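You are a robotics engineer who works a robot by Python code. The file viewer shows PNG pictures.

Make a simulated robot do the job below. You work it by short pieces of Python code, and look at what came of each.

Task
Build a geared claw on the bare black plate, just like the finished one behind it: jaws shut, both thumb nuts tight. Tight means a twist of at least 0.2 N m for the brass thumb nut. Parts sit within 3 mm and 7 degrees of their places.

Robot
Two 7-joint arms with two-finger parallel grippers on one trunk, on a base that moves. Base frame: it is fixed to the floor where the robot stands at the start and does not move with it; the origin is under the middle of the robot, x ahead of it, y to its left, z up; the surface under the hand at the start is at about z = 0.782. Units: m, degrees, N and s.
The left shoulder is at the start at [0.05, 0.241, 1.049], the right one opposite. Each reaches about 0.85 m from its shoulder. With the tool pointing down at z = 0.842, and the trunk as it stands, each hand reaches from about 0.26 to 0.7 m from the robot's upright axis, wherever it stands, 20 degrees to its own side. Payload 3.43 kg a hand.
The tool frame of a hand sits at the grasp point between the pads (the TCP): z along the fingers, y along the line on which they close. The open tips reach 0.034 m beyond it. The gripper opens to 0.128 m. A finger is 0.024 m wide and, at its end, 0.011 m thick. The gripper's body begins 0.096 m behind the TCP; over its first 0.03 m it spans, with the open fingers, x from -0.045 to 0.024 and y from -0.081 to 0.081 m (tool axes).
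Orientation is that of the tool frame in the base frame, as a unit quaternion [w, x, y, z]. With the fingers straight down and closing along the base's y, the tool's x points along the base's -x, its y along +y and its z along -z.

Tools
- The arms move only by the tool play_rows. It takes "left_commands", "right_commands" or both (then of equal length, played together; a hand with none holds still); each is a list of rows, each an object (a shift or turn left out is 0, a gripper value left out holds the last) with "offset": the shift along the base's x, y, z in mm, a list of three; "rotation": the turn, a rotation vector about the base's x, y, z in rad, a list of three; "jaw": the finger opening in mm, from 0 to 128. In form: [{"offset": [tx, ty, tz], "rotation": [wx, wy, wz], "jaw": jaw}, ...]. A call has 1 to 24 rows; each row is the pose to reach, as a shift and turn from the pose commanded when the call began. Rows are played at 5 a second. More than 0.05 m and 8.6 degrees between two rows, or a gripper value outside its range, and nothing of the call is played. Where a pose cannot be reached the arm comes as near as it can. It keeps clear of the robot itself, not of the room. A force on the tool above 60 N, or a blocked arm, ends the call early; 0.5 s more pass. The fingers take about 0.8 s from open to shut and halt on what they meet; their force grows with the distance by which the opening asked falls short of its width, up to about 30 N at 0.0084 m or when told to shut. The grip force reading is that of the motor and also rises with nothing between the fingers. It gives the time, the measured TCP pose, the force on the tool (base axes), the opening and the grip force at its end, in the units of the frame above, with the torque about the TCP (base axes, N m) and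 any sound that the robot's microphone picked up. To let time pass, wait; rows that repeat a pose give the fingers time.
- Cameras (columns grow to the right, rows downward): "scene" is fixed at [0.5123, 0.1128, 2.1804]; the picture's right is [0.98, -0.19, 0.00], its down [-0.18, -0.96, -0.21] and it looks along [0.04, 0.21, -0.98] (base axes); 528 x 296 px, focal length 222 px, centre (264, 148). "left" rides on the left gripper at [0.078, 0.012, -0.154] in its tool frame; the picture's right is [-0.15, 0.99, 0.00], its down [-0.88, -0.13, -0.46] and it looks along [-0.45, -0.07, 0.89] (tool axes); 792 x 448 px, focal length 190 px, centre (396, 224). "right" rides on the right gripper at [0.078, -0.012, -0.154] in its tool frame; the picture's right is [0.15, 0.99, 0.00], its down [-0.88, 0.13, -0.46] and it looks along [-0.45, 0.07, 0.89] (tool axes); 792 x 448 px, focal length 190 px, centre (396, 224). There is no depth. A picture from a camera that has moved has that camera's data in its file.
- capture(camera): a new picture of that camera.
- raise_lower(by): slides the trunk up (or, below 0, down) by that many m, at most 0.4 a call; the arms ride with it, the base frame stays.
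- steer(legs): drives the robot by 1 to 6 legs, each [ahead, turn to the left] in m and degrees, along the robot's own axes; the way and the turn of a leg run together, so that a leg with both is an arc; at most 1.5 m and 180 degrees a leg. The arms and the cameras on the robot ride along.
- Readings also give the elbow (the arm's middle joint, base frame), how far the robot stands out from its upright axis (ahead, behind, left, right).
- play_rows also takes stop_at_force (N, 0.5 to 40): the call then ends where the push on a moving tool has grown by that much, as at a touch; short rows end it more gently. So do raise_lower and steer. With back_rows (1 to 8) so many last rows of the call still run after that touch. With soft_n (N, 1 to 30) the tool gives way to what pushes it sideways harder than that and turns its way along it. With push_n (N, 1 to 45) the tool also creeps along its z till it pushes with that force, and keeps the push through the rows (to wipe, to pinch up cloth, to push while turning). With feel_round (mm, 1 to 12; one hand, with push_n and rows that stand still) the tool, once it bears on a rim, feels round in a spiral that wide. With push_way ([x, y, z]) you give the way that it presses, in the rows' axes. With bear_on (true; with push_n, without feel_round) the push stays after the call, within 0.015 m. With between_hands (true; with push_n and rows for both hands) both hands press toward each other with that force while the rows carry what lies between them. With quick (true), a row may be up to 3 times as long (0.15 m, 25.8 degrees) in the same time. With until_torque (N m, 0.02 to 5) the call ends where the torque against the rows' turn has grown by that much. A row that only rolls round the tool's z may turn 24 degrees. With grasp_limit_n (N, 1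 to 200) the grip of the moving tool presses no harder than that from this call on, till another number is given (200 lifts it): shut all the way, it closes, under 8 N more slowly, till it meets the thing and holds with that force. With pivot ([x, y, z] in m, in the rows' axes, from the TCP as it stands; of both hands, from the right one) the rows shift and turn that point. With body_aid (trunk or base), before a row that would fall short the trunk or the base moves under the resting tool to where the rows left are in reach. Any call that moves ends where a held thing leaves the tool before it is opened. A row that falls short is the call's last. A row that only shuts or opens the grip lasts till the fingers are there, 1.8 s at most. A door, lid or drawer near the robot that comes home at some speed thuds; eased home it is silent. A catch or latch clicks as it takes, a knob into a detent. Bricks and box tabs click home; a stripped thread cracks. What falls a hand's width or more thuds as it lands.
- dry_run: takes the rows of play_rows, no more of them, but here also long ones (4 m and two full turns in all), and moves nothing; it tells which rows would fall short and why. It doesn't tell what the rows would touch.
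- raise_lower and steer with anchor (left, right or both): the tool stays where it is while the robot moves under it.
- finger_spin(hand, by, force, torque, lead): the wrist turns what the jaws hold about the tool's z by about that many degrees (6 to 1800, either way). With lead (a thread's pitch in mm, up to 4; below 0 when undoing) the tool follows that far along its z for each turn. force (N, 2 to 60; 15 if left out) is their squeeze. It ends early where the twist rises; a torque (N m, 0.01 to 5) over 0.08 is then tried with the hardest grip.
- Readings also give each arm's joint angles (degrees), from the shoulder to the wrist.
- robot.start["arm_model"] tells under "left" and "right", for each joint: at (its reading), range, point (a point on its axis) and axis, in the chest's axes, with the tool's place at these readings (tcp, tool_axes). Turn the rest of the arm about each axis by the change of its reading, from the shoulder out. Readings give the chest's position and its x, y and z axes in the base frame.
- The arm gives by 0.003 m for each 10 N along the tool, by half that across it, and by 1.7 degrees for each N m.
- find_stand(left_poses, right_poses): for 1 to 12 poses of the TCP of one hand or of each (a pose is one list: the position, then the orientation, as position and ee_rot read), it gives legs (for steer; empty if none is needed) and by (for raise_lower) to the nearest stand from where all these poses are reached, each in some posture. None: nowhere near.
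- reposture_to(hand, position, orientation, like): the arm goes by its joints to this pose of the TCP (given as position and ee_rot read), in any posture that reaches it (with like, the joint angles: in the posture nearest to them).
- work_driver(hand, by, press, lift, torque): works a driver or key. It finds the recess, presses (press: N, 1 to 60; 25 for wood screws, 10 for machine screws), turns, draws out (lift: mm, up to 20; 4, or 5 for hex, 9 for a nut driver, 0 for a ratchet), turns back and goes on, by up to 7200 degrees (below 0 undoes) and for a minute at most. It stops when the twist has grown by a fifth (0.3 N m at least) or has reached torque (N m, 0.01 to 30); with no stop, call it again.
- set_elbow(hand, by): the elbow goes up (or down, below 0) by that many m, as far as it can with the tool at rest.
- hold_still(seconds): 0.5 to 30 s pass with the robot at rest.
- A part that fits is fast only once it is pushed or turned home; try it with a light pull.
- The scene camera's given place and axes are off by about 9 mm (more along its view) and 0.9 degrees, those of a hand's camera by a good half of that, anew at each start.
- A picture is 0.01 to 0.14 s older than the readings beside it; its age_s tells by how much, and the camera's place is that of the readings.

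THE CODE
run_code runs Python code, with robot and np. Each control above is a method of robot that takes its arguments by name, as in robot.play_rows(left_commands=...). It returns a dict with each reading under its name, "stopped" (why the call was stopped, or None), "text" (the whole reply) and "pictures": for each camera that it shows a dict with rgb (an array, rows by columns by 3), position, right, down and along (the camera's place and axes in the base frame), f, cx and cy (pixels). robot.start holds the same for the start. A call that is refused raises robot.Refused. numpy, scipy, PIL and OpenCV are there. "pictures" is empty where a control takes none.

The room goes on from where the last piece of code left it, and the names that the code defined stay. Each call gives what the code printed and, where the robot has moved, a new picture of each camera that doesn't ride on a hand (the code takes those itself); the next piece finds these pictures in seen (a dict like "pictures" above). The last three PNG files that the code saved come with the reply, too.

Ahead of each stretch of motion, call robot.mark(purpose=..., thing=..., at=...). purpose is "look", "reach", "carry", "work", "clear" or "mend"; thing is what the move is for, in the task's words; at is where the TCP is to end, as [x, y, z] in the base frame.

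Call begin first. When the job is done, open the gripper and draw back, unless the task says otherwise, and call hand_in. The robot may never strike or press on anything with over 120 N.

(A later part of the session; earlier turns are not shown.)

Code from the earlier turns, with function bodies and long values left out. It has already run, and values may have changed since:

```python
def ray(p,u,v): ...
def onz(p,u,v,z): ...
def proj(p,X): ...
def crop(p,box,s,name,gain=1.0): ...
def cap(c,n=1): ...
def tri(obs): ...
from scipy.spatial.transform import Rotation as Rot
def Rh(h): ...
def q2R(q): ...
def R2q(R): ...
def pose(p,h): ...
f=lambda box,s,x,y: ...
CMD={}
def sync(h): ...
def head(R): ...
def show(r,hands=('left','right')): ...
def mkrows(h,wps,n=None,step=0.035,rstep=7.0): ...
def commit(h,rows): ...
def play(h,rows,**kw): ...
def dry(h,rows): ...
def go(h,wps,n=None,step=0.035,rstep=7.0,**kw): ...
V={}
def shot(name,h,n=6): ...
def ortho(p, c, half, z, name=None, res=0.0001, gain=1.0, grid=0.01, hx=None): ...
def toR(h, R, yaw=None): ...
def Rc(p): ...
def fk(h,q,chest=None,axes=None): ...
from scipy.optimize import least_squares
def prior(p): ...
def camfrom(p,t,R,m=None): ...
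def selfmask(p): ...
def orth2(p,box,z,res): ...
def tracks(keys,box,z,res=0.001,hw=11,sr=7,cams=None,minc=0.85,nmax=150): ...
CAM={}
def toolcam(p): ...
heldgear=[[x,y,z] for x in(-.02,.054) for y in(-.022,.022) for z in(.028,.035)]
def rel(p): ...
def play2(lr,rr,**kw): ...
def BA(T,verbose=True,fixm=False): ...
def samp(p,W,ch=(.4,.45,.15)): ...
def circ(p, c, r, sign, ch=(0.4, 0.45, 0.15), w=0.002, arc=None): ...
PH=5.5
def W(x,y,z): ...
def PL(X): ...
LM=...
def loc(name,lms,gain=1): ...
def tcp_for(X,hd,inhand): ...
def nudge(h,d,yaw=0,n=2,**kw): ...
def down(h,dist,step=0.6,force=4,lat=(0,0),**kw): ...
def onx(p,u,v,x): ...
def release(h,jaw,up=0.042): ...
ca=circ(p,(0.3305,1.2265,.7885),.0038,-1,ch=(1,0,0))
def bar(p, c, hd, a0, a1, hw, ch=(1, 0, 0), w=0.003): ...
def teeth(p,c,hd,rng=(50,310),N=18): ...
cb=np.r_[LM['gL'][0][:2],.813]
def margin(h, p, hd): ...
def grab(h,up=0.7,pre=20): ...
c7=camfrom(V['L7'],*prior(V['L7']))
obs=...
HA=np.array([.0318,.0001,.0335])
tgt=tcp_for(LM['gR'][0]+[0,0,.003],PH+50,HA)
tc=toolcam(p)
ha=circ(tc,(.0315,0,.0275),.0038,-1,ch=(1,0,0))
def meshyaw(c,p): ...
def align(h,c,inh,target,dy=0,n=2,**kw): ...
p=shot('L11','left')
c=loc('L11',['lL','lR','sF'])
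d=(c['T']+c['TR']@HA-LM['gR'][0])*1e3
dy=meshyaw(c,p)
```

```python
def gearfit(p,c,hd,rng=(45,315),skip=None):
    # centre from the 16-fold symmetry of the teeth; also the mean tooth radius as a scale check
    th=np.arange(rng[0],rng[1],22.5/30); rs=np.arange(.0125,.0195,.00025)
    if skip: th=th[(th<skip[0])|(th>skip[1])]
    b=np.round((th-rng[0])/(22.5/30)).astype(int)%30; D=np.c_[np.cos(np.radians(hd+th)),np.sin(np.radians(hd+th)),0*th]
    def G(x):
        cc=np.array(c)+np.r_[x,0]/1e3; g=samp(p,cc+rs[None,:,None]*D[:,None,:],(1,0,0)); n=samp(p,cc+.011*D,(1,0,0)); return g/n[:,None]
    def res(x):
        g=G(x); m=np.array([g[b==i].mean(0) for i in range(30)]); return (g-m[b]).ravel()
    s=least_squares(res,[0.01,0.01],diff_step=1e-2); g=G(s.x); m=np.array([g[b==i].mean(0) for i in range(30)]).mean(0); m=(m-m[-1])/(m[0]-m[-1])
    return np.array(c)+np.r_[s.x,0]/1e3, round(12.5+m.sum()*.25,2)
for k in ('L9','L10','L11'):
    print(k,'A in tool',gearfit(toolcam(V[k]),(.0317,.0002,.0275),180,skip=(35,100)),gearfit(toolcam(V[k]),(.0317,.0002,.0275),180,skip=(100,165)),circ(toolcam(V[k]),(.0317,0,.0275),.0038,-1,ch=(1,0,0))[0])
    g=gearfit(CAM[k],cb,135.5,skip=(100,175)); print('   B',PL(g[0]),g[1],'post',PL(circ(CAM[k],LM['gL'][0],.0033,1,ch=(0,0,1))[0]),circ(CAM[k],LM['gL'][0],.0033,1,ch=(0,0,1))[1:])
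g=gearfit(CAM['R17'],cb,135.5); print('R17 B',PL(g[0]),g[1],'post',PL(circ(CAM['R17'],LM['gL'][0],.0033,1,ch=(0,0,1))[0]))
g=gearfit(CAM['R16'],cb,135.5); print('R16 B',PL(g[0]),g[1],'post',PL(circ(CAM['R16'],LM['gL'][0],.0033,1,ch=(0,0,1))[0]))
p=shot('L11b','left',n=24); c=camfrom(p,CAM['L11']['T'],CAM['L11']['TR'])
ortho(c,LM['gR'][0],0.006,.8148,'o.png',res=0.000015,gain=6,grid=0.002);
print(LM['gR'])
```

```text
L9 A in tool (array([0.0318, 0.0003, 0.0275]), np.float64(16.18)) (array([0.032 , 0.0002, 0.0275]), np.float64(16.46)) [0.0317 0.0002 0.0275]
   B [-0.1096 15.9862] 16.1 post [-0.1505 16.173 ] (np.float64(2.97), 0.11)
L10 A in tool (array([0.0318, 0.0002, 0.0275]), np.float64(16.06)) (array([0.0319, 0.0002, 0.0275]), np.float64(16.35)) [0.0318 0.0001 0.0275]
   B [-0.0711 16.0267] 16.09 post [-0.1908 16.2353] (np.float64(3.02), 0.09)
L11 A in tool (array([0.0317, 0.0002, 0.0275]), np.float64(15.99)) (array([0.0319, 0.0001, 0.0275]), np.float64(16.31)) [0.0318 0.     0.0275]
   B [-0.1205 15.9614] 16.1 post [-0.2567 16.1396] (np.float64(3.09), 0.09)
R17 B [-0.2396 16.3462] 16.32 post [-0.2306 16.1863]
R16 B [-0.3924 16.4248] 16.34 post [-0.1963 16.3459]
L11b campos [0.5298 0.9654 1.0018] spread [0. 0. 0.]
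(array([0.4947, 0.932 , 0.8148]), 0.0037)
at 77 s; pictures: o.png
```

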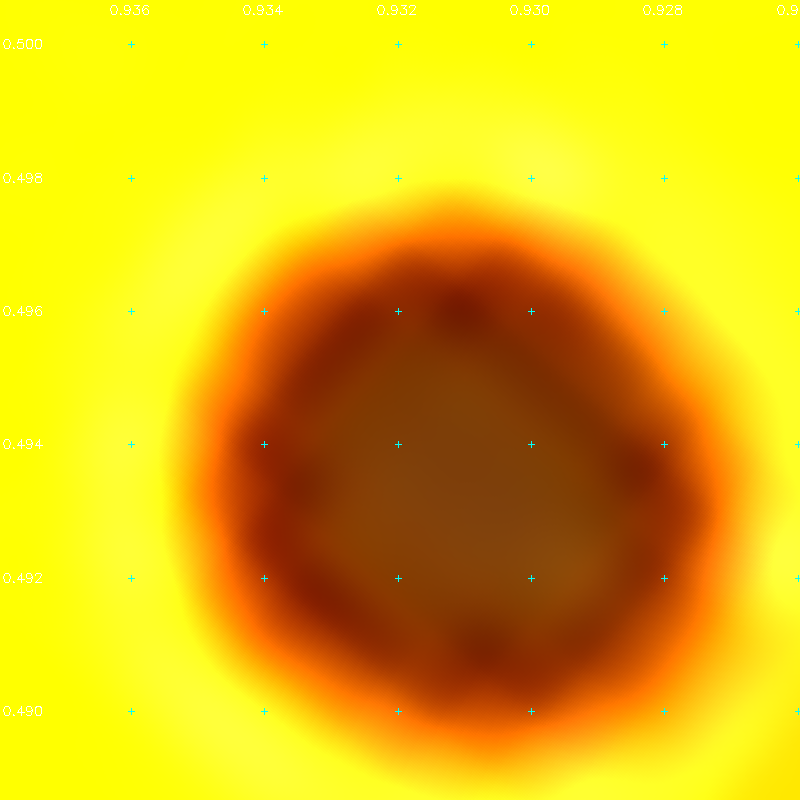

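```python
def feel(h,n=4,w=2,lat=(0,0)):
    r=robot.play_rows(**{h+'_commands':[dict(offset=[0,0,0])]*2},push_n=n,feel_round=w); show(r,(h,))
    CMD[h]['p']=np.array(r[h+'_position']); return r
r=feel('left',4,1.5)
p=shot('L12','left'); p['held']=heldgear; crop(p,(330,110,450,230),10,'z.png',2.0)
c=loc('L12',['lL','lR','sF']); d=(c['T']+c['TR']@HA-LM['gR'][0])*1e3; dy=meshyaw(c,p); print(d,dy)
```

```text
t 80.7 stopped: stopped in row 2 (left hand): it sank and bears again, or is held from two sides; the commanded pose is now the measured one
left p [0.4771, 0.9043, 0.8393] cmd [0.4776 0.9062 0.8479] head 56.2 z [-0.0001  0.0045 -1.    ] F [-0.6, -0.4, 1.2] T [0.01, 0.03, 0.01] w 0.0118 gf 30.2 
   q [75.4, -16.2, -99.3, 58.6, 80.3, -78.6, -74.3] elbow [0.2699, 1.1153, 1.1381]
   left_mean force : [-0.25, -1.23, 2.71]
   right_mean force : [0.01, 0.02, 0.02]
   left joints allow a turn about the tool's z of : [90.0, -250.0]
   the left tool went since the first touch : [-0.0004, -0.0005, -0.0077]
   stops so far : 2
   stopped in row 2 (left hand) : it sank and bears again, or is held from two sides; the commanded pose is now the measured one
L12 campos [0.5284 0.9631 0.9939] spread [0. 0. 0.]
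  lL [ 0.19 -0.63] (np.float64(3.69), 0.11)
  lR [ 0.27 -0.49] (np.float64(3.62), 0.32)
  sF [ 0.13 -0.59] (np.float64(6.19), 0.17)
L12 dt [-0.15  0.59  0.11] T [0.4765 0.9051 0.8397] T-cmd [-0.55  0.83  0.39] head 56.23 [0.0008 0.0037]
phB 0.0800000000000125 phA 11.174064180986306
[-0.3443 -0.3459 -8.4988] -0.004064180986318888
at 81 s; pictures: scene, z.png
```

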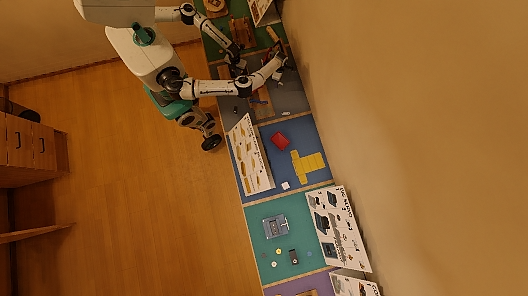

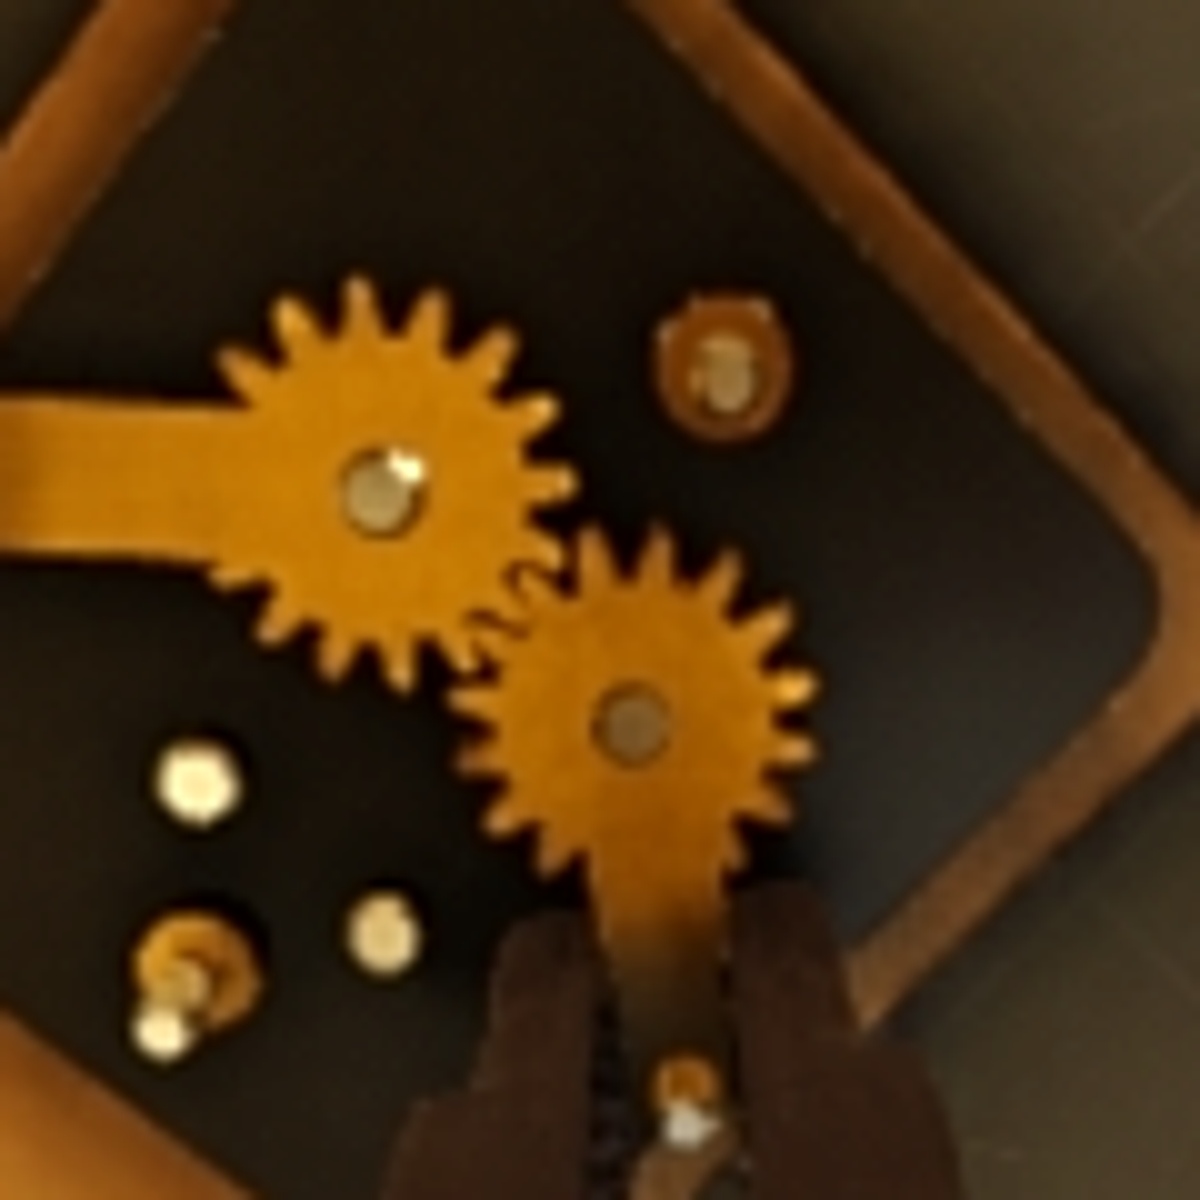

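```python
print('turret',tri([(CAM['R9'],300.5,194.5),(CAM['R11'],298,76.5)]),tri([(CAM['R9'],251,196.5),(CAM['R11'],231.5,58.5)]))
print('pins',tri([(CAM['R9'],319.5,132.5),(CAM['L5'],422,240)]),tri([(CAM['R13'],191,178.5),(CAM['L6'],697,177)]))
robot.mark(purpose='clear',thing='second yellow gear arm',at=[0.477,0.905,0.883])
release('left',21,0.044)
p=shot('L13','left'); c=loc('L13',['lL','sF']); ortho(c,(0.48,0.945),0.06,.813,'o.png',gain=1.8,hx=0.06)
cA=np.r_[LM['gR'][0][:2],.813]
print('A',bar(c,cA,-124,.021,.036,.007),teeth(c,cA,-124,rng=(45,200),N=16),'B',bar(c,cb,135,.021,.036,.007),teeth(c,cb,135,rng=(175,310),N=16))
N1=np.array([0.3823,1.1095,0.7955]); N3=np.array([0.3496,1.3382,0.7951])
```

```text
turret (array([0.408 , 1.4253, 0.8331]), [array([-1.6, -0. ]), array([2.1, 1. ])]) (array([0.4512, 1.5255, 0.8463]), [array([-0.8,  0. ]), array([1.1, 0.5])])
pins (array([0.4999, 1.299 , 0.8448]), [array([-0.2,  0.1]), array([-0.1, -0. ])]) (array([0.5988, 1.1517, 0.8532]), [array([0., 0.]), array([ 0.1, -0. ])])
t 82.8 stopped: None
left p [0.4764, 0.905, 0.8827] cmd [0.4771 0.9043 0.8833] head 56.2 z [-0.0001  0.0045 -1.    ] F [1.1, 0.0, 0.3] T [0.03, 0.02, -0.01] w 0.0206 gf 0.0 
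   q [79.4, -14.8, -95.7, 62.7, 82.0, -82.9, -72.6] elbow [0.2761, 1.1226, 1.1583]
   left joints allow a turn about the tool's z of : [100.0, -240.0]
   stops so far : 2
L13 campos [0.5274 0.9637 1.0374] spread [0. 0. 0.]
  lL [-0.07 -0.19] (np.float64(3.83), 0.2)
  sF [-0.28 -0.23] (np.float64(6.2), 0.21)
L13 dt [0.19 0.21 0.13] T [0.4762 0.9054 0.8831] T-cmd [-0.86  1.14 -0.19] head 56.28 [0.0016 0.0035]
A {'hd_via_centre': np.float64(-124.16), 'hd_edges': np.float64(-124.13), 'width': np.float64(13.94)} (np.float64(5.04), np.float64(48.4)) B {'hd_via_centre': np.float64(136.3), 'hd_edges': np.float64(135.58), 'width': np.float64(13.98)} (np.float64(5.51), np.float64(62.6))
at 83 s; pictures: scene, o.png
```

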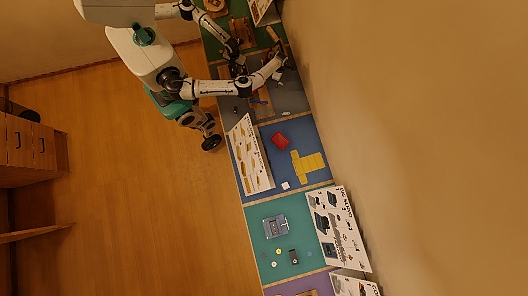

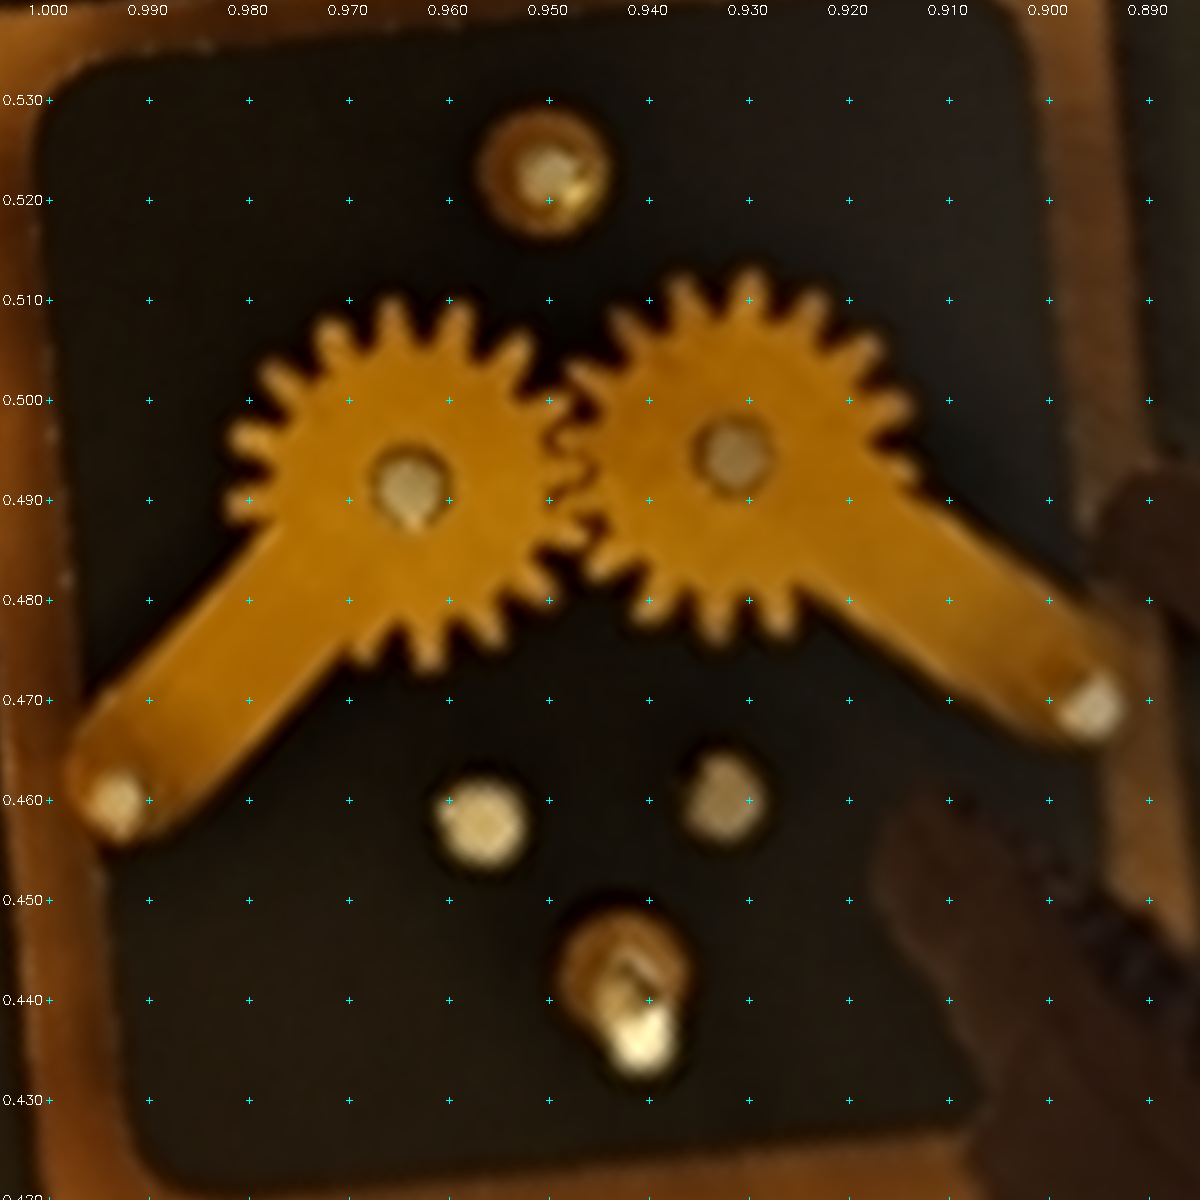

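```python
c=CAM['R18']=camfrom(V['R18'],*prior(V['R18']))
l1=circ(c,(.761,.802,.7885),.0038,-1); b1=bar(c,l1[0],148.6,.012,.034,.007); print(l1,b1)
l2=circ(c,(.767,.587,.7885),.0038,-1); b2=bar(c,l2[0],172,.012,.030,.007); print(l2,b2)
print('support',onz(c,297,182,.7825)); print('board edge px',proj(c,[.781,.885,.9857])*2,proj(c,[.75,.8817,.941])*2)
hd1=b1['hd_edges']-180
g1=tcp_for(np.r_[l1[0][:2],.7825],hd1,(.029,-.017,.034)); print(g1,margin('right',g1,hd1))
assert margin('right',g1,hd1)>0.008
robot.mark(purpose='reach',thing='white link (right hand) and thumb nut (left hand)',at=[float(x) for x in g1])
rr=mkrows('right',[(g1+[0,0,0.025],toR('right',Rh(hd1)),None),(g1+[0,0,0.004],toR('right',Rh(hd1)),None)],n=15)
lr=mkrows('left',[([0.42,1.05,0.90],5,None),([N3[0],N3[1],0.875],toR('left',Rh(70)),44)],n=15)
t=robot.dry_run(left_commands=lr,right_commands=rr)['text']; print(t)
if t.startswith('every row'):
    play2(lr,rr)
    p=shot('L14','left'); crop(p,(0,0,792,448),2,'l.png',1.5)
    p=shot('R19','right'); crop(p,(0,0,792,448),2,'r.png',1.3)
    c=camfrom(p,*prior(p)); cc=circ(c,l1[0],.0038,-1); print(cc,c['TR'].T@(cc[0]-c['T'])*1e3)
```

```text
(array([0.7599, 0.8025, 0.7885]), np.float64(3.66), 0.09) {'hd_via_centre': np.float64(148.17), 'hd_edges': np.float64(148.35), 'width': np.float64(13.97)}
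(array([0.7647, 0.5872, 0.7885]), np.float64(3.86), 0.1) {'hd_via_centre': np.float64(173.07), 'hd_edges': np.float64(173.39), 'width': np.float64(13.79)}
support [0.7891 0.8997 0.7825]
board edge px [ 35.4504 743.7941] [465.4673 612.4275]
[0.7263 0.8032 0.8165] 0.00897073070450316
every row is in reach
t 86.2 stopped: None
left p [0.3494, 1.3384, 0.8747] cmd [0.3496 1.3382 0.875 ] head 69.1 z [-0.0006  0.0044 -1.    ] F [0.4, 0.3, 0.6] T [-0.01, 0.0, -0.02] w 0.0429 gf 0.0 
   q [80.8, 49.6, -95.7, 86.9, 84.4, -77.1, -100.0] elbow [0.0587, 1.3743, 1.1791]
right p [0.726, 0.8048, 0.8205] cmd [0.7263 0.8032 0.8205] head -31.4 z [ 0.0033 -0.003  -1.    ] F [0.0, 0.2, 0.3] T [-0.02, 0.0, -0.02] w 0.0568 gf 0.0 
   q [80.5, 32.6, -107.7, 46.2, -79.8, 67.9, 71.8] elbow [0.5003, 0.6361, 1.1661]
   left joints allow a turn about the tool's z of : [70.0, -270.0]
   right joints allow a turn about the tool's z of : [100.0, -240.0]
   stops so far : 2
L14 campos [0.3877 1.4078 1.0305] spread [0. 0. 0.]
R19 campos [0.7983 0.7726 0.9755] spread [0. 0. 0.]
(array([0.7596, 0.8027, 0.7885]), np.float64(3.77), 0.06) [ 28.7198 -16.0388  32.3121]
at 86 s; pictures: scene, l.png, r.png
```

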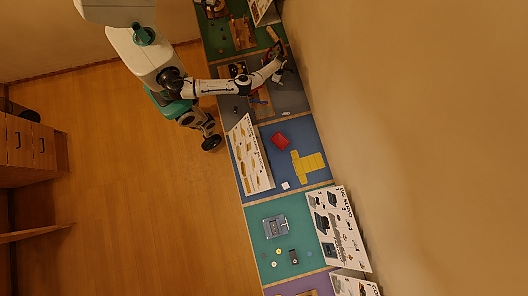

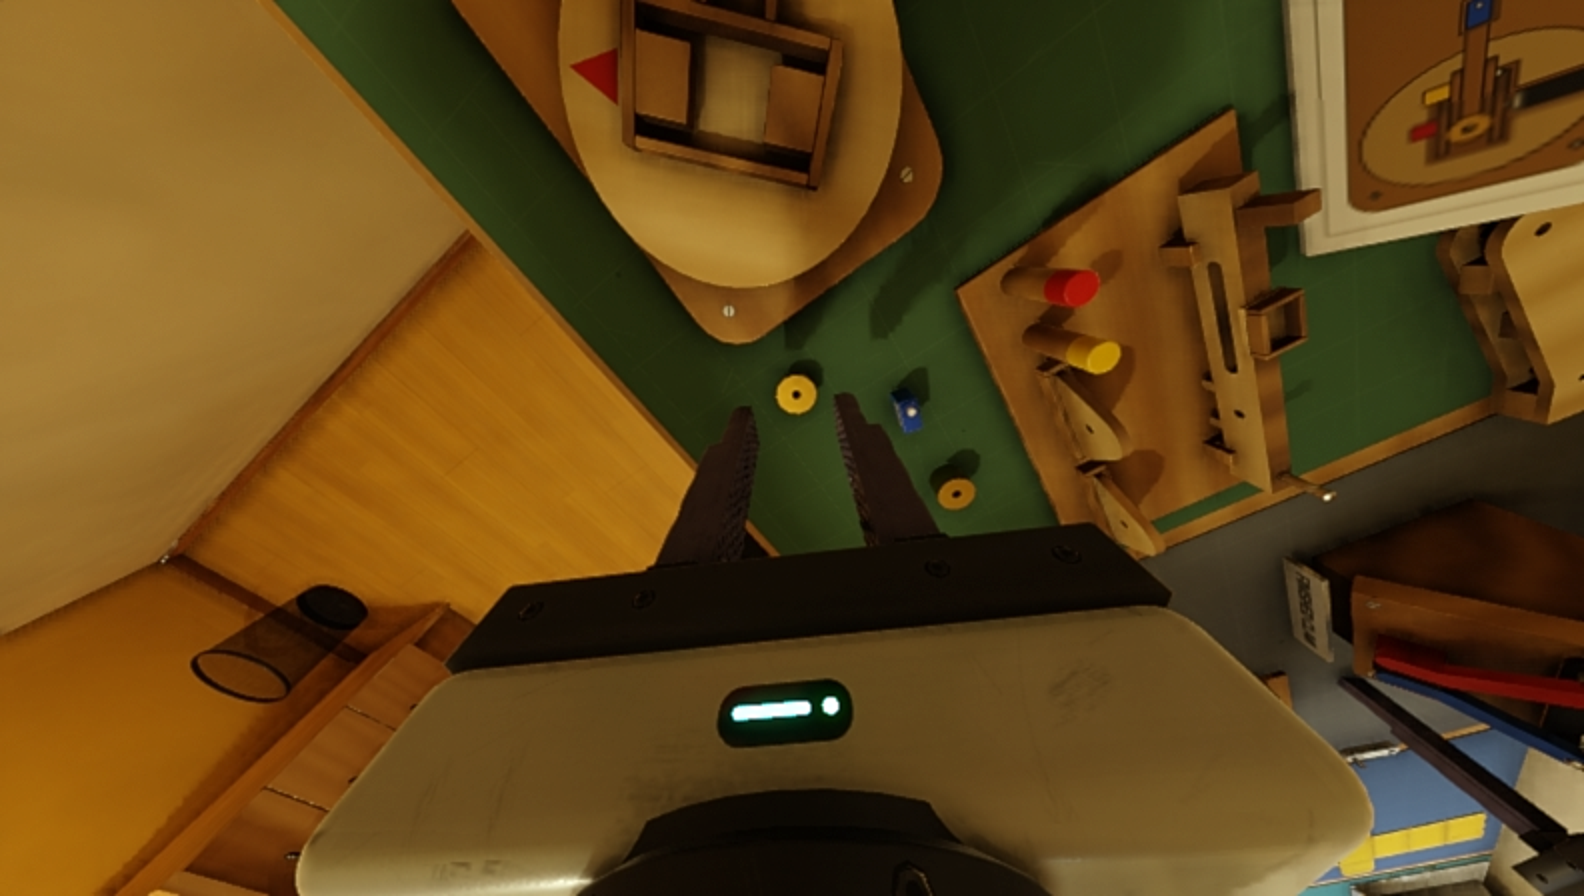

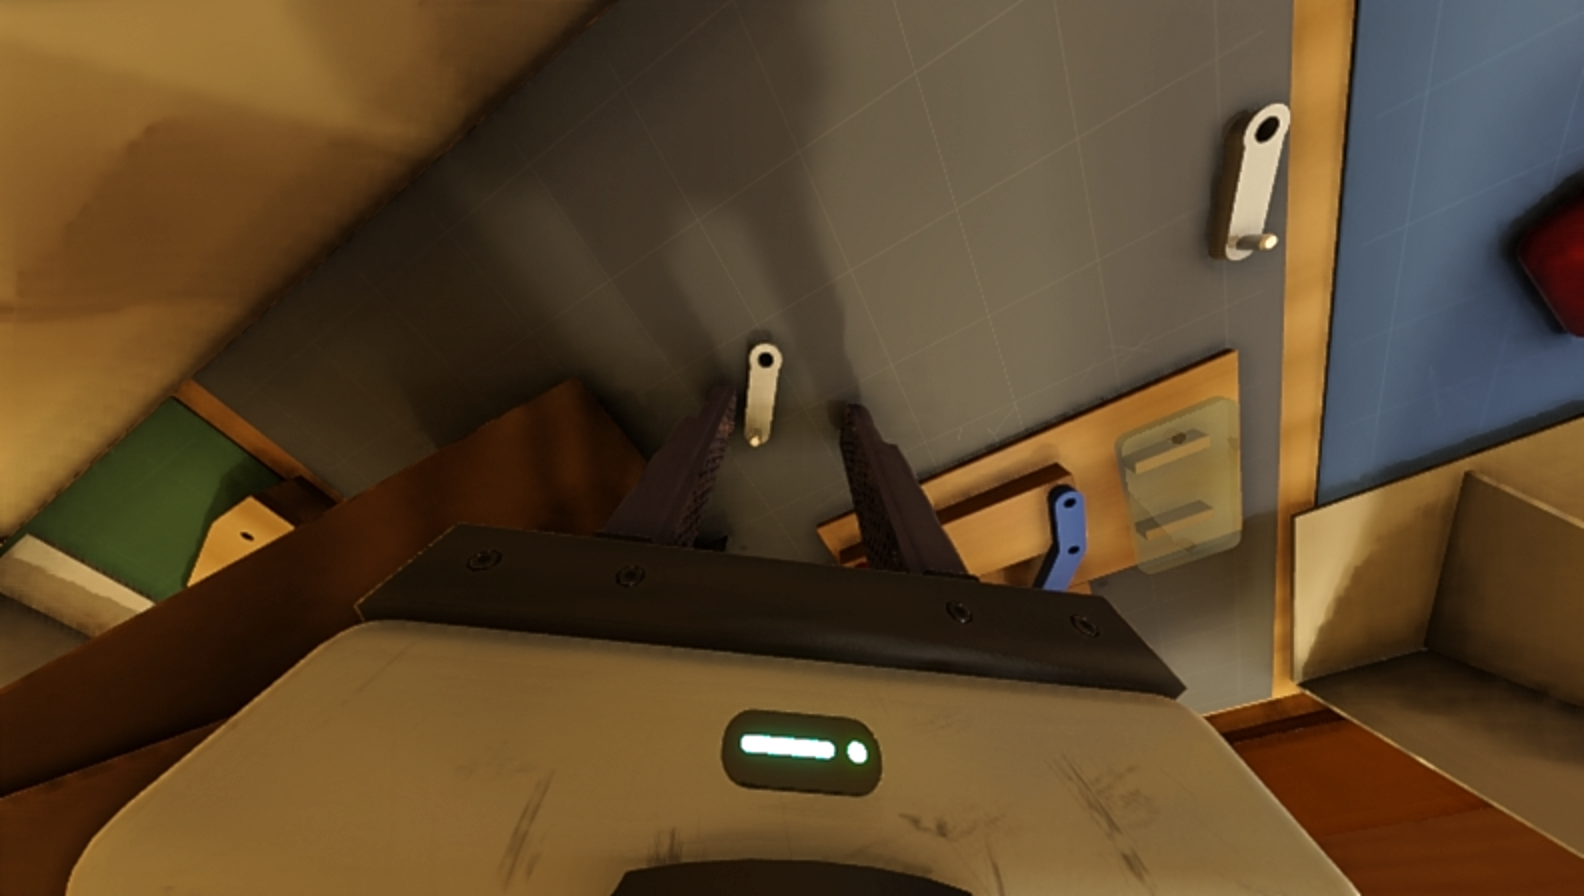

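```python
lat=Rh(hd1)[:2,0]*1.8
down('right',7.5,step=0.7,force=3.5,lat=lat)
play('right',[dict(offset=[0,0,0.7],jaw=j) for j in (46,36,26,18,0)])
p=shot('R20','right'); crop(p,(340,135,450,235),10,'z.png',1.4); print(prior(p)[0])
tc=toolcam(p); h1=circ(tc,(.027,0,.0283),.0038,-1); print(h1)
```

```text
t 88.8 stopped: stopped in row 10 (right hand): the force on the tool changed by as much as was asked; the commanded pose now lies on the row's line, as far along as the tool got
right p [0.7282, 0.8022, 0.8157] cmd [0.7278 0.8023 0.8157] head -31.6 z [ 0.0014 -0.0025 -1.    ] F [-0.2, 0.3, 0.2] T [0.01, 0.02, -0.02] w 0.0568 gf 0.0 
   q [79.7, 32.1, -107.5, 44.8, -79.7, 67.7, 70.9] elbow [0.4994, 0.6412, 1.1596]
   right joints allow a turn about the tool's z of : [100.0, -240.0]
   stops so far : 2
   stopped in row 10 (right hand) : the force on the tool changed by as much as was asked; the commanded pose now lies on the row's line, as far along as the tool got
t 90.6 stopped: None
right p [0.7281, 0.802, 0.8157] cmd [0.7278 0.8023 0.8164] head -32.0 z [ 0.0019 -0.0006 -1.    ] F [-0.4, 0.4, 0.7] T [0.01, -0.01, 0.0] w 0.0119 gf 29.6 
   q [79.7, 32.1, -107.5, 44.8, -79.7, 67.7, 71.4] elbow [0.5011, 0.6411, 1.1638]
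   left_mean force : [0.35, -0.18, 0.1]
   right_mean force : [-0.15, -0.21, -0.04]
   right joints allow a turn about the tool's z of : [100.0, -240.0]
   stops so far : 2
R20 campos [0.7985 0.7707 0.9713] spread [0. 0. 0.]
[0.7278 0.802  0.816 ]
(array([0.0266, 0.    , 0.0283]), np.float64(3.88), 0.09)
at 91 s; pictures: scene, z.png
```

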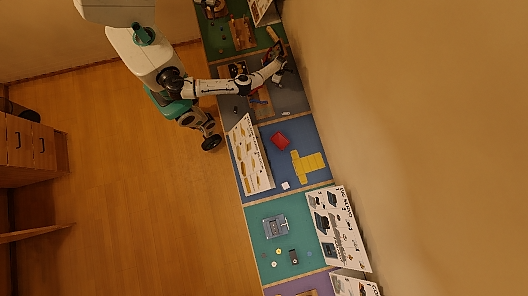

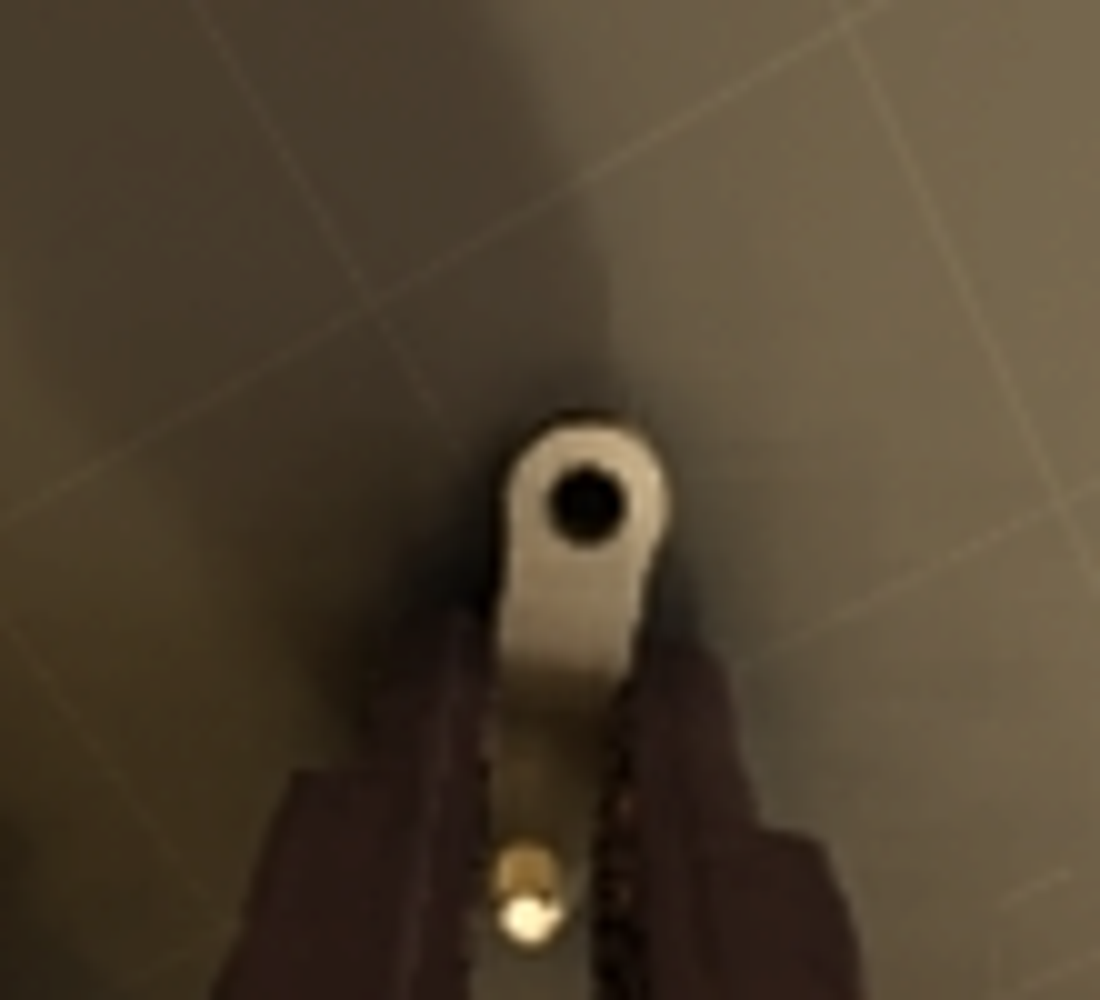

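```python
H1=np.array([.0267,0,.034]); heldlink=[[x,y,z] for x in(-.022,.04) for y in(-.011,.011) for z in(.028,.035)]
# post centres less the small bias of their lit sides
LT={k:LM[k][0]+[-0.0002,0,0] for k in LM}
tgt=tcp_for(LT['lL']+[0,0,.0025],PH-50,H1); print(tgt)
robot.mark(purpose='carry',thing='white link',at=[float(tgt[0]),float(tgt[1]),0.841])
R_=toR('right',Rh(PH-50))
rr=mkrows('right',[([0.712,0.795,0.868],0,None),([0.60,0.81,0.895],-4,None),(tgt+[0.004,-0.004,0.028],R_,None),(tgt,R_,None)],n=18)
m=min(margin('right',CMD['right']['p']+np.array(r_['offset'])/1e3,-31.6+np.degrees(r_['rotation'][2])) for r_ in rr); print(m); assert m>0.008
play('right',rr)
p=shot('R21','right'); p['held']=heldlink; crop(p,(340,110,460,230),10,'z.png',1.6)
h1=circ(toolcam(p),(.0267,0,.028),.0038,-1); print(h1)
c=loc('R21',['lR','sF']); d=(c['T']+c['TR']@H1-LT['lL'])*1e3; print(d)
def gears(c):
    print('B',PL(gearfit(c,cb,135.5,skip=(100,175))[0]),'A',PL(gearfit(c,cA,-124.2,skip=(185,255))[0]),'posts',PL(circ(c,LM['gL'][0],.0033,1,ch=(0,0,1))[0]),PL(circ(c,LM['gR'][0],.0033,1,ch=(0,0,1))[0]))
gears(c); gears(CAM['L13'])
```

```text
[0.4389 0.9755 0.8513]
0.006147310945650131
Traceback (most recent call last):
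  File "code47", line 9, in <module>
    m=min(margin('right',CMD['right']['p']+np.array(r_['offset'])/1e3,-31.6+np.degrees(r_['rotation'][2])) for r_ in rr); print(m); assert m>0.008
                                                                                                                                           ^^^^^^^
AssertionError
at 91 s; pictures: none, as the robot has not moved
```

```python
rr=mkrows('right',[([0.712,0.790,0.868],0,None),([0.60,0.80,0.895],-4,None),(tgt+[0.004,-0.004,0.028],R_,None),(tgt,R_,None)],n=18)
m=min(margin('right',CMD['right']['p']+np.array(r_['offset'])/1e3,-31.6+np.degrees(r_['rotation'][2])) for r_ in rr); print(m); assert m>0.008
play('right',rr)
p=shot('R21','right'); p['held']=heldlink; crop(p,(340,110,460,230),10,'z.png',1.6)
h1=circ(toolcam(p),(.0267,0,.028),.0038,-1); print(h1)
c=loc('R21',['lR','sF']); d=(c['T']+c['TR']@H1-LT['lL'])*1e3; print(d)
def gears(c):
    print('B',PL(gearfit(c,cb,135.5,skip=(100,175))[0]),'A',PL(gearfit(c,cA,-124.2,skip=(185,255))[0]),'posts',PL(circ(c,LM['gL'][0],.0033,1,ch=(0,0,1))[0]),PL(circ(c,LM['gR'][0],.0033,1,ch=(0,0,1))[0]))
gears(c); gears(CAM['L13'])
```

```text
0.012566287953191813
t 94.7 stopped: None
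right p [0.4389, 0.9752, 0.8516] cmd [0.4389 0.9755 0.8513] head -44.6 z [ 0.0034  0.0029 -1.    ] F [-0.3, -0.7, -0.2] T [-0.01, 0.0, -0.02] w 0.0118 gf 29.8 
   q [87.1, 21.2, -110.5, 99.0, -96.6, 69.2, 151.5] elbow [0.4976, 0.7025, 1.1942]
   right joints allow a turn about the tool's z of : [20.0, -320.0]
   stops so far : 2
R21 campos [0.5007 0.9277 1.0071] spread [0. 0. 0.]
(array([ 0.0267, -0.0002,  0.028 ]), np.float64(3.96), 0.1)
  lR [ 0.7  -0.63] (np.float64(4.03), 0.14)
  sF [-0.22 -0.56] (np.float64(6.02), 0.28)
R21 dt [-0.31  0.54  0.66] T [0.4379 0.975  0.8525] T-cmd [-0.97 -0.47  1.22] head -44.57 [0.0044 0.0003]
[-0.8418 -0.4791  3.7993]
B [ 0.0361 16.8325] A [ -0.1359 -15.6232] posts [-0.1717 16.5853] [ -0.12   -15.9315]
B [-0.0998 15.9252] A [ -0.4094 -16.4511] posts [-0.3433 15.9709] [ -0.1555 -16.422 ]
at 95 s; pictures: scene, z.png
```

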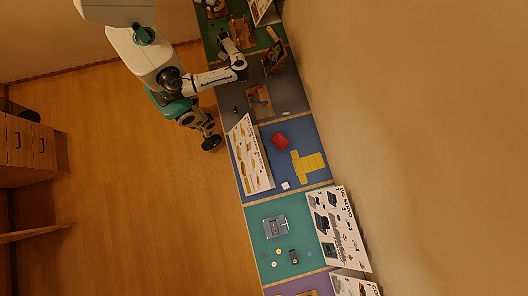

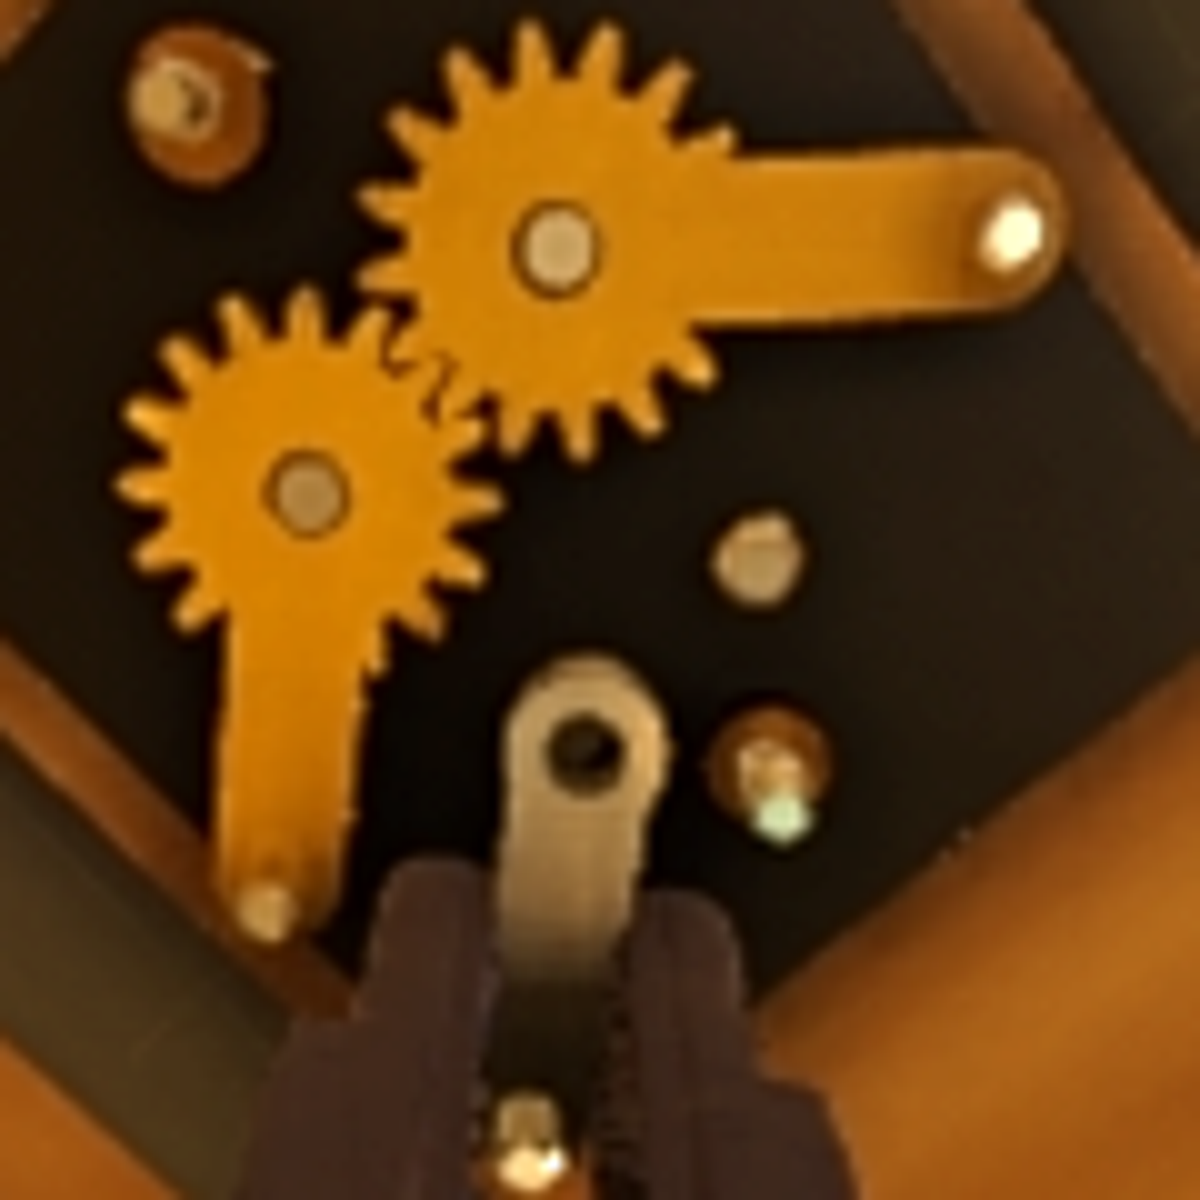

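```python
def meas(c,n):
    if n in('pL','pR'):
        X=W(-0.2,16.25 if n=='pL' else -16.25,.8148); m=circ(c,X,.0033,1,ch=(0,0,1)); return X,m[0],0.08+0.4*m[2]
    if n=='B': X=W(-0.1,16.35,.813); return X,gearfit(c,X,135.5,skip=(100,175))[0],0.15
    if n=='A': X=W(-0.3,-16.15,.813); return X,gearfit(c,X,-124.2,skip=(185,255))[0],0.15
    m=circ(c,*LM[n],1,ch=(1,0,0)); return LM[n][0]-([.0002,0,0] if n[0]=='s' else 0),m[0],0.18+0.4*m[2]
def loc(name,lms):
    p=V[name]; t,R=prior(p); dt=np.zeros(3)
    for it in range(2):
        c=camfrom(p,t+dt,R); A=[];b=[];out=[]
        for n in lms:
            X,m,sd=meas(c,n); d=(m-X)[:2]*1e3; out.append((n,d.round(2)))
            s=(X-c['position']); s=s[:2]/-s[2]; w_=1/sd
            A+=[np.array([1,0,s[0]])*w_,np.array([0,1,s[1]])*w_]; b+=list(-d*w_)
        sg=np.array([0.7,0.7,0.45]); A+=list(np.eye(3)/sg); b+=list(-dt*1e3/sg)
        dt=dt+np.linalg.lstsq(np.array(A),np.array(b),rcond=None)[0]/1e3
    CAM[name]=c=camfrom(p,t+dt,R); print(name,out,'\n  dt',(dt*1e3).round(2),'T',c['T'],'T-cmd',((c['T']-p['cp'])*1e3).round(2),'head %.2f'%head(R),R[:2,2]); return c
H1=np.array([.0267,-.0001,.034])
c=loc('R21',['pL','pR','A','B','lR','sF']); d=(c['T']+c['TR']@H1-LT['lL'])*1e3; print(d)
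print(bar(c,W(-0.1,16.35,.813),135.5,.021,.036,.007))
align('right',c,H1,LT['lL']+[0,0,.0012])
p=shot('R22','right'); p['held']=heldlink
c=loc('R22',['pL','pR','A','B','lR','sF']); d=(c['T']+c['TR']@H1-LT['lL'])*1e3; print(d)
```

```text
R21 [('pL', array([-0.05, -0.05])), ('pR', array([-0., -0.])), ('A', array([0.06, 0.21])), ('B', array([0.04, 0.11])), ('lR', array([ 0.27, -0.39])), ('sF', array([-0.34, -0.3 ]))] 
  dt [-0.37  0.23  0.34] T [0.4379 0.9747 0.8522] T-cmd [-1.02 -0.79  0.9 ] head -44.57 [0.0044 0.0003]
[-0.828  -0.7274  3.4769]
{'hd_via_centre': np.float64(135.48), 'hd_edges': np.float64(135.2), 'width': np.float64(14.08)}
t 95.5 stopped: None
right p [0.4406, 0.9761, 0.8495] cmd [0.4397 0.9762 0.849 ] head -44.4 z [ 0.0045  0.0003 -1.    ] F [0.0, 0.3, -0.1] T [-0.04, -0.01, -0.02] w 0.0118 gf 29.8 
   q [86.9, 21.0, -110.5, 98.4, -96.6, 69.1, 151.1] elbow [0.4976, 0.6999, 1.1944]
   right joints allow a turn about the tool's z of : [20.0, -320.0]
   stops so far : 2
R22 campos [0.502  0.93   1.0051] spread [0. 0. 0.]
R22 [('pL', array([-0.05,  0.02])), ('pR', array([ 0.04, -0.05])), ('A', array([0.07, 0.16])), ('B', array([0.03, 0.04])), ('lR', array([ 0.13, -0.21])), ('sF', array([-0.37, -0.2 ]))] 
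  dt [-0.36 -0.22  0.18] T [0.4394 0.9757 0.8501] T-cmd [-0.35 -0.49  1.09] head -44.43 [0.0046 0.0002]
[0.7241 0.3337 1.3987]
at 96 s; pictures: scene
```

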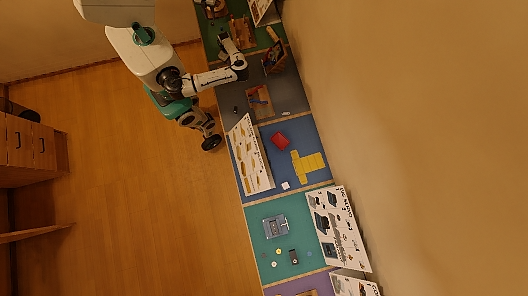

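```python
down('right',11.5,step=0.6,lat=(-0.7,-0.33))
p=shot('R23','right'); p['held']=heldlink; crop(p,(340,110,460,230),10,'z.png',1.6)
c=loc('R23',['pL','pR','A','B','lR','sF']); d=(c['T']+c['TR']@H1-LT['lL'])*1e3; print(d)
```

```text
t 100.2 stopped: stopped in row 20 (right hand): the force on the tool changed by as much as was asked; the commanded pose now lies on the row's line, as far along as the tool got
right p [0.4397, 0.977, 0.8405] cmd [0.439  0.9759 0.8405] head -44.4 z [ 0.0045  0.0003 -1.    ] F [-0.3, -0.5, 0.7] T [-0.04, 0.01, 0.0] w 0.0118 gf 29.9 
   q [85.8, 20.6, -111.0, 97.7, -97.6, 68.4, 151.2] elbow [0.4967, 0.7045, 1.1892]
   right joints allow a turn about the tool's z of : [20.0, -320.0]
   stops so far : 2
   stopped in row 20 (right hand) : the force on the tool changed by as much as was asked; the commanded pose now lies on the row's line, as far along as the tool got
R23 campos [0.5007 0.9294 0.9944] spread [0. 0. 0.]
R23 [('pL', array([ 0.03, -0.04])), ('pR', array([-0.02, -0.01])), ('A', array([0.08, 0.17])), ('B', array([-0.02,  0.06])), ('lR', array([ 0.2 , -0.18])), ('sF', array([-0.25, -0.24]))] 
  dt [-0.69 -0.07  0.35] T [0.4379 0.976  0.8404] T-cmd [-1.06  0.06 -0.06] head -44.46 [ 0.004  -0.0004]
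[-0.7161  0.5313 -8.2732]
at 100 s; pictures: scene, z.png
```

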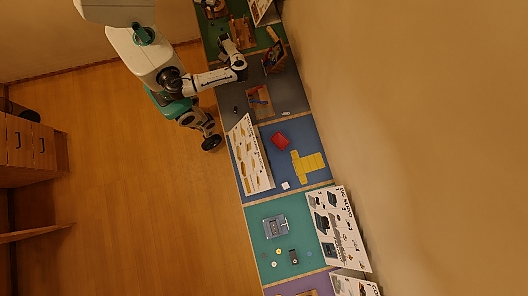

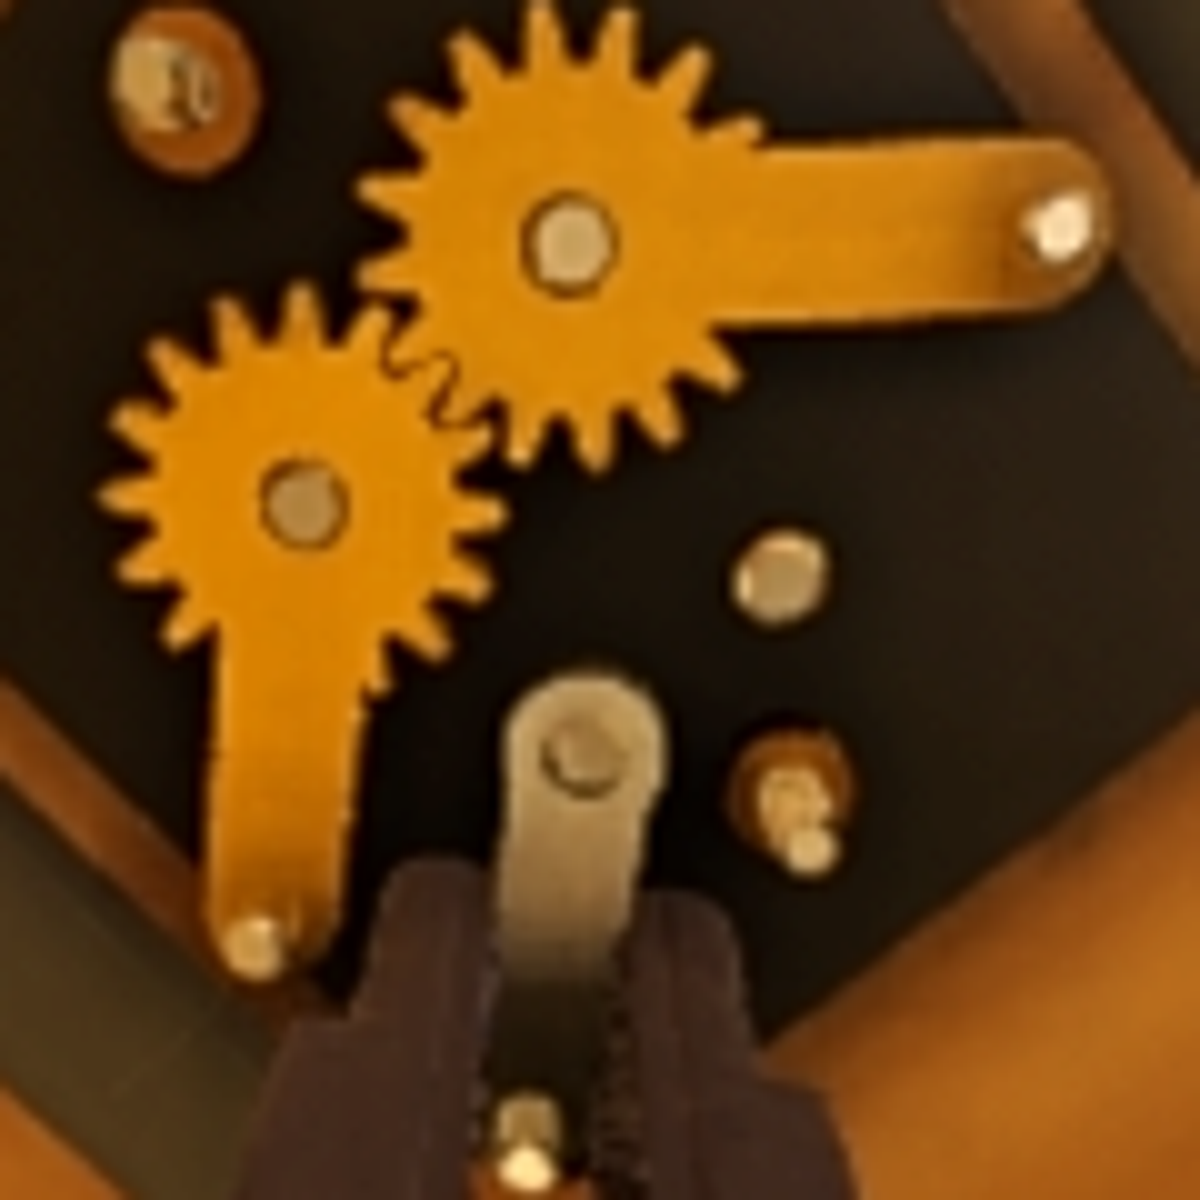

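```python
robot.mark(purpose='clear',thing='white link',at=[0.439,0.976,0.884])
release('right',18,0.044)
p=shot('R24','right'); c=loc('R24',['pL','pR','A','B','lR','sF']); ortho(c,(0.475,0.945),0.06,.813,'o.png',gain=1.6,hx=0.06)
hd2=b2['hd_edges']-180
g2=tcp_for(np.r_[l2[0][:2],.782],hd2,(.027,0,.034)); print(g2)
robot.mark(purpose='reach',thing='second white link',at=[float(x) for x in g2])
rr=mkrows('right',[([0.57,0.79,0.905],18,None),(g2+[0,0,0.045],toR('right',Rh(hd2)),32)],n=15)
m=min(margin('right',CMD['right']['p']+np.array(r_['offset'])/1e3,-44.5+np.degrees(r_['rotation'][2])) for r_ in rr); print(m); assert m>0.01
if dry('right',rr).startswith('every'):
    play('right',rr)
    p=shot('R25','right'); crop(p,(0,0,792,448),2,'r.png',1.3)
    c=CAM['R25']=camfrom(p,*prior(p)); l2=circ(c,l2[0],.0038,-1); b2=bar(c,l2[0],173,.012,.030,.007); print(l2,b2,c['TR'].T@(l2[0]-c['T'])*1e3)
```

```text
t 102.0 stopped: None
right p [0.4407, 0.9752, 0.8821] cmd [0.439  0.9759 0.8845] head -44.4 z [ 0.0052  0.0022 -1.    ] F [-0.3, -0.1, 0.2] T [0.0, -0.03, 0.0] w 0.0177 gf 0.0 
   q [89.9, 22.3, -108.0, 100.8, -93.9, 72.3, 151.2] elbow [0.5029, 0.6985, 1.2129]
   right joints allow a turn about the tool's z of : [20.0, -320.0]
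   stops so far : 2
R24 campos [0.5015 0.9292 1.038 ] spread [0. 0. 0.]
R24 [('pL', array([ 0.06, -0.01])), ('pR', array([-0.04, -0.07])), ('A', array([-0.1,  0.1])), ('B', array([0.16, 0.12])), ('lR', array([0.23, 0.02])), ('sF', array([-0.4 , -0.31]))] 
  dt [-0.68  0.23  0.22] T [0.4391 0.9756 0.883 ] T-cmd [ 0.04 -0.35 -1.49] head -44.48 [0.0047 0.0021]
[0.7379 0.5903 0.816 ]
0.0997568884044423
dry: every row is in reach
t 105.4 stopped: None
right p [0.7378, 0.5906, 0.8611] cmd [0.7379 0.5903 0.861 ] head -6.5 z [ 0.002  -0.0001 -1.    ] F [0.6, 0.3, 0.6] T [-0.02, -0.01, 0.0] w 0.0317 gf 0.1 
   q [84.3, 58.7, -107.7, 54.3, -78.7, 69.9, 28.0] elbow [0.4682, 0.5006, 1.1947]
   right joints allow a turn about the tool's z of : [140.0, -200.0]
   stops so far : 2
R25 campos [0.8156 0.5916 1.015 ] spread [0. 0. 0.]
(array([0.7638, 0.5893, 0.7885]), np.float64(3.66), 0.08) {'hd_via_centre': np.float64(173.43), 'hd_edges': np.float64(173.57), 'width': np.float64(13.8)} [25.9785 -2.2114 72.1402]
at 105 s; pictures: scene, o.png, r.png
```

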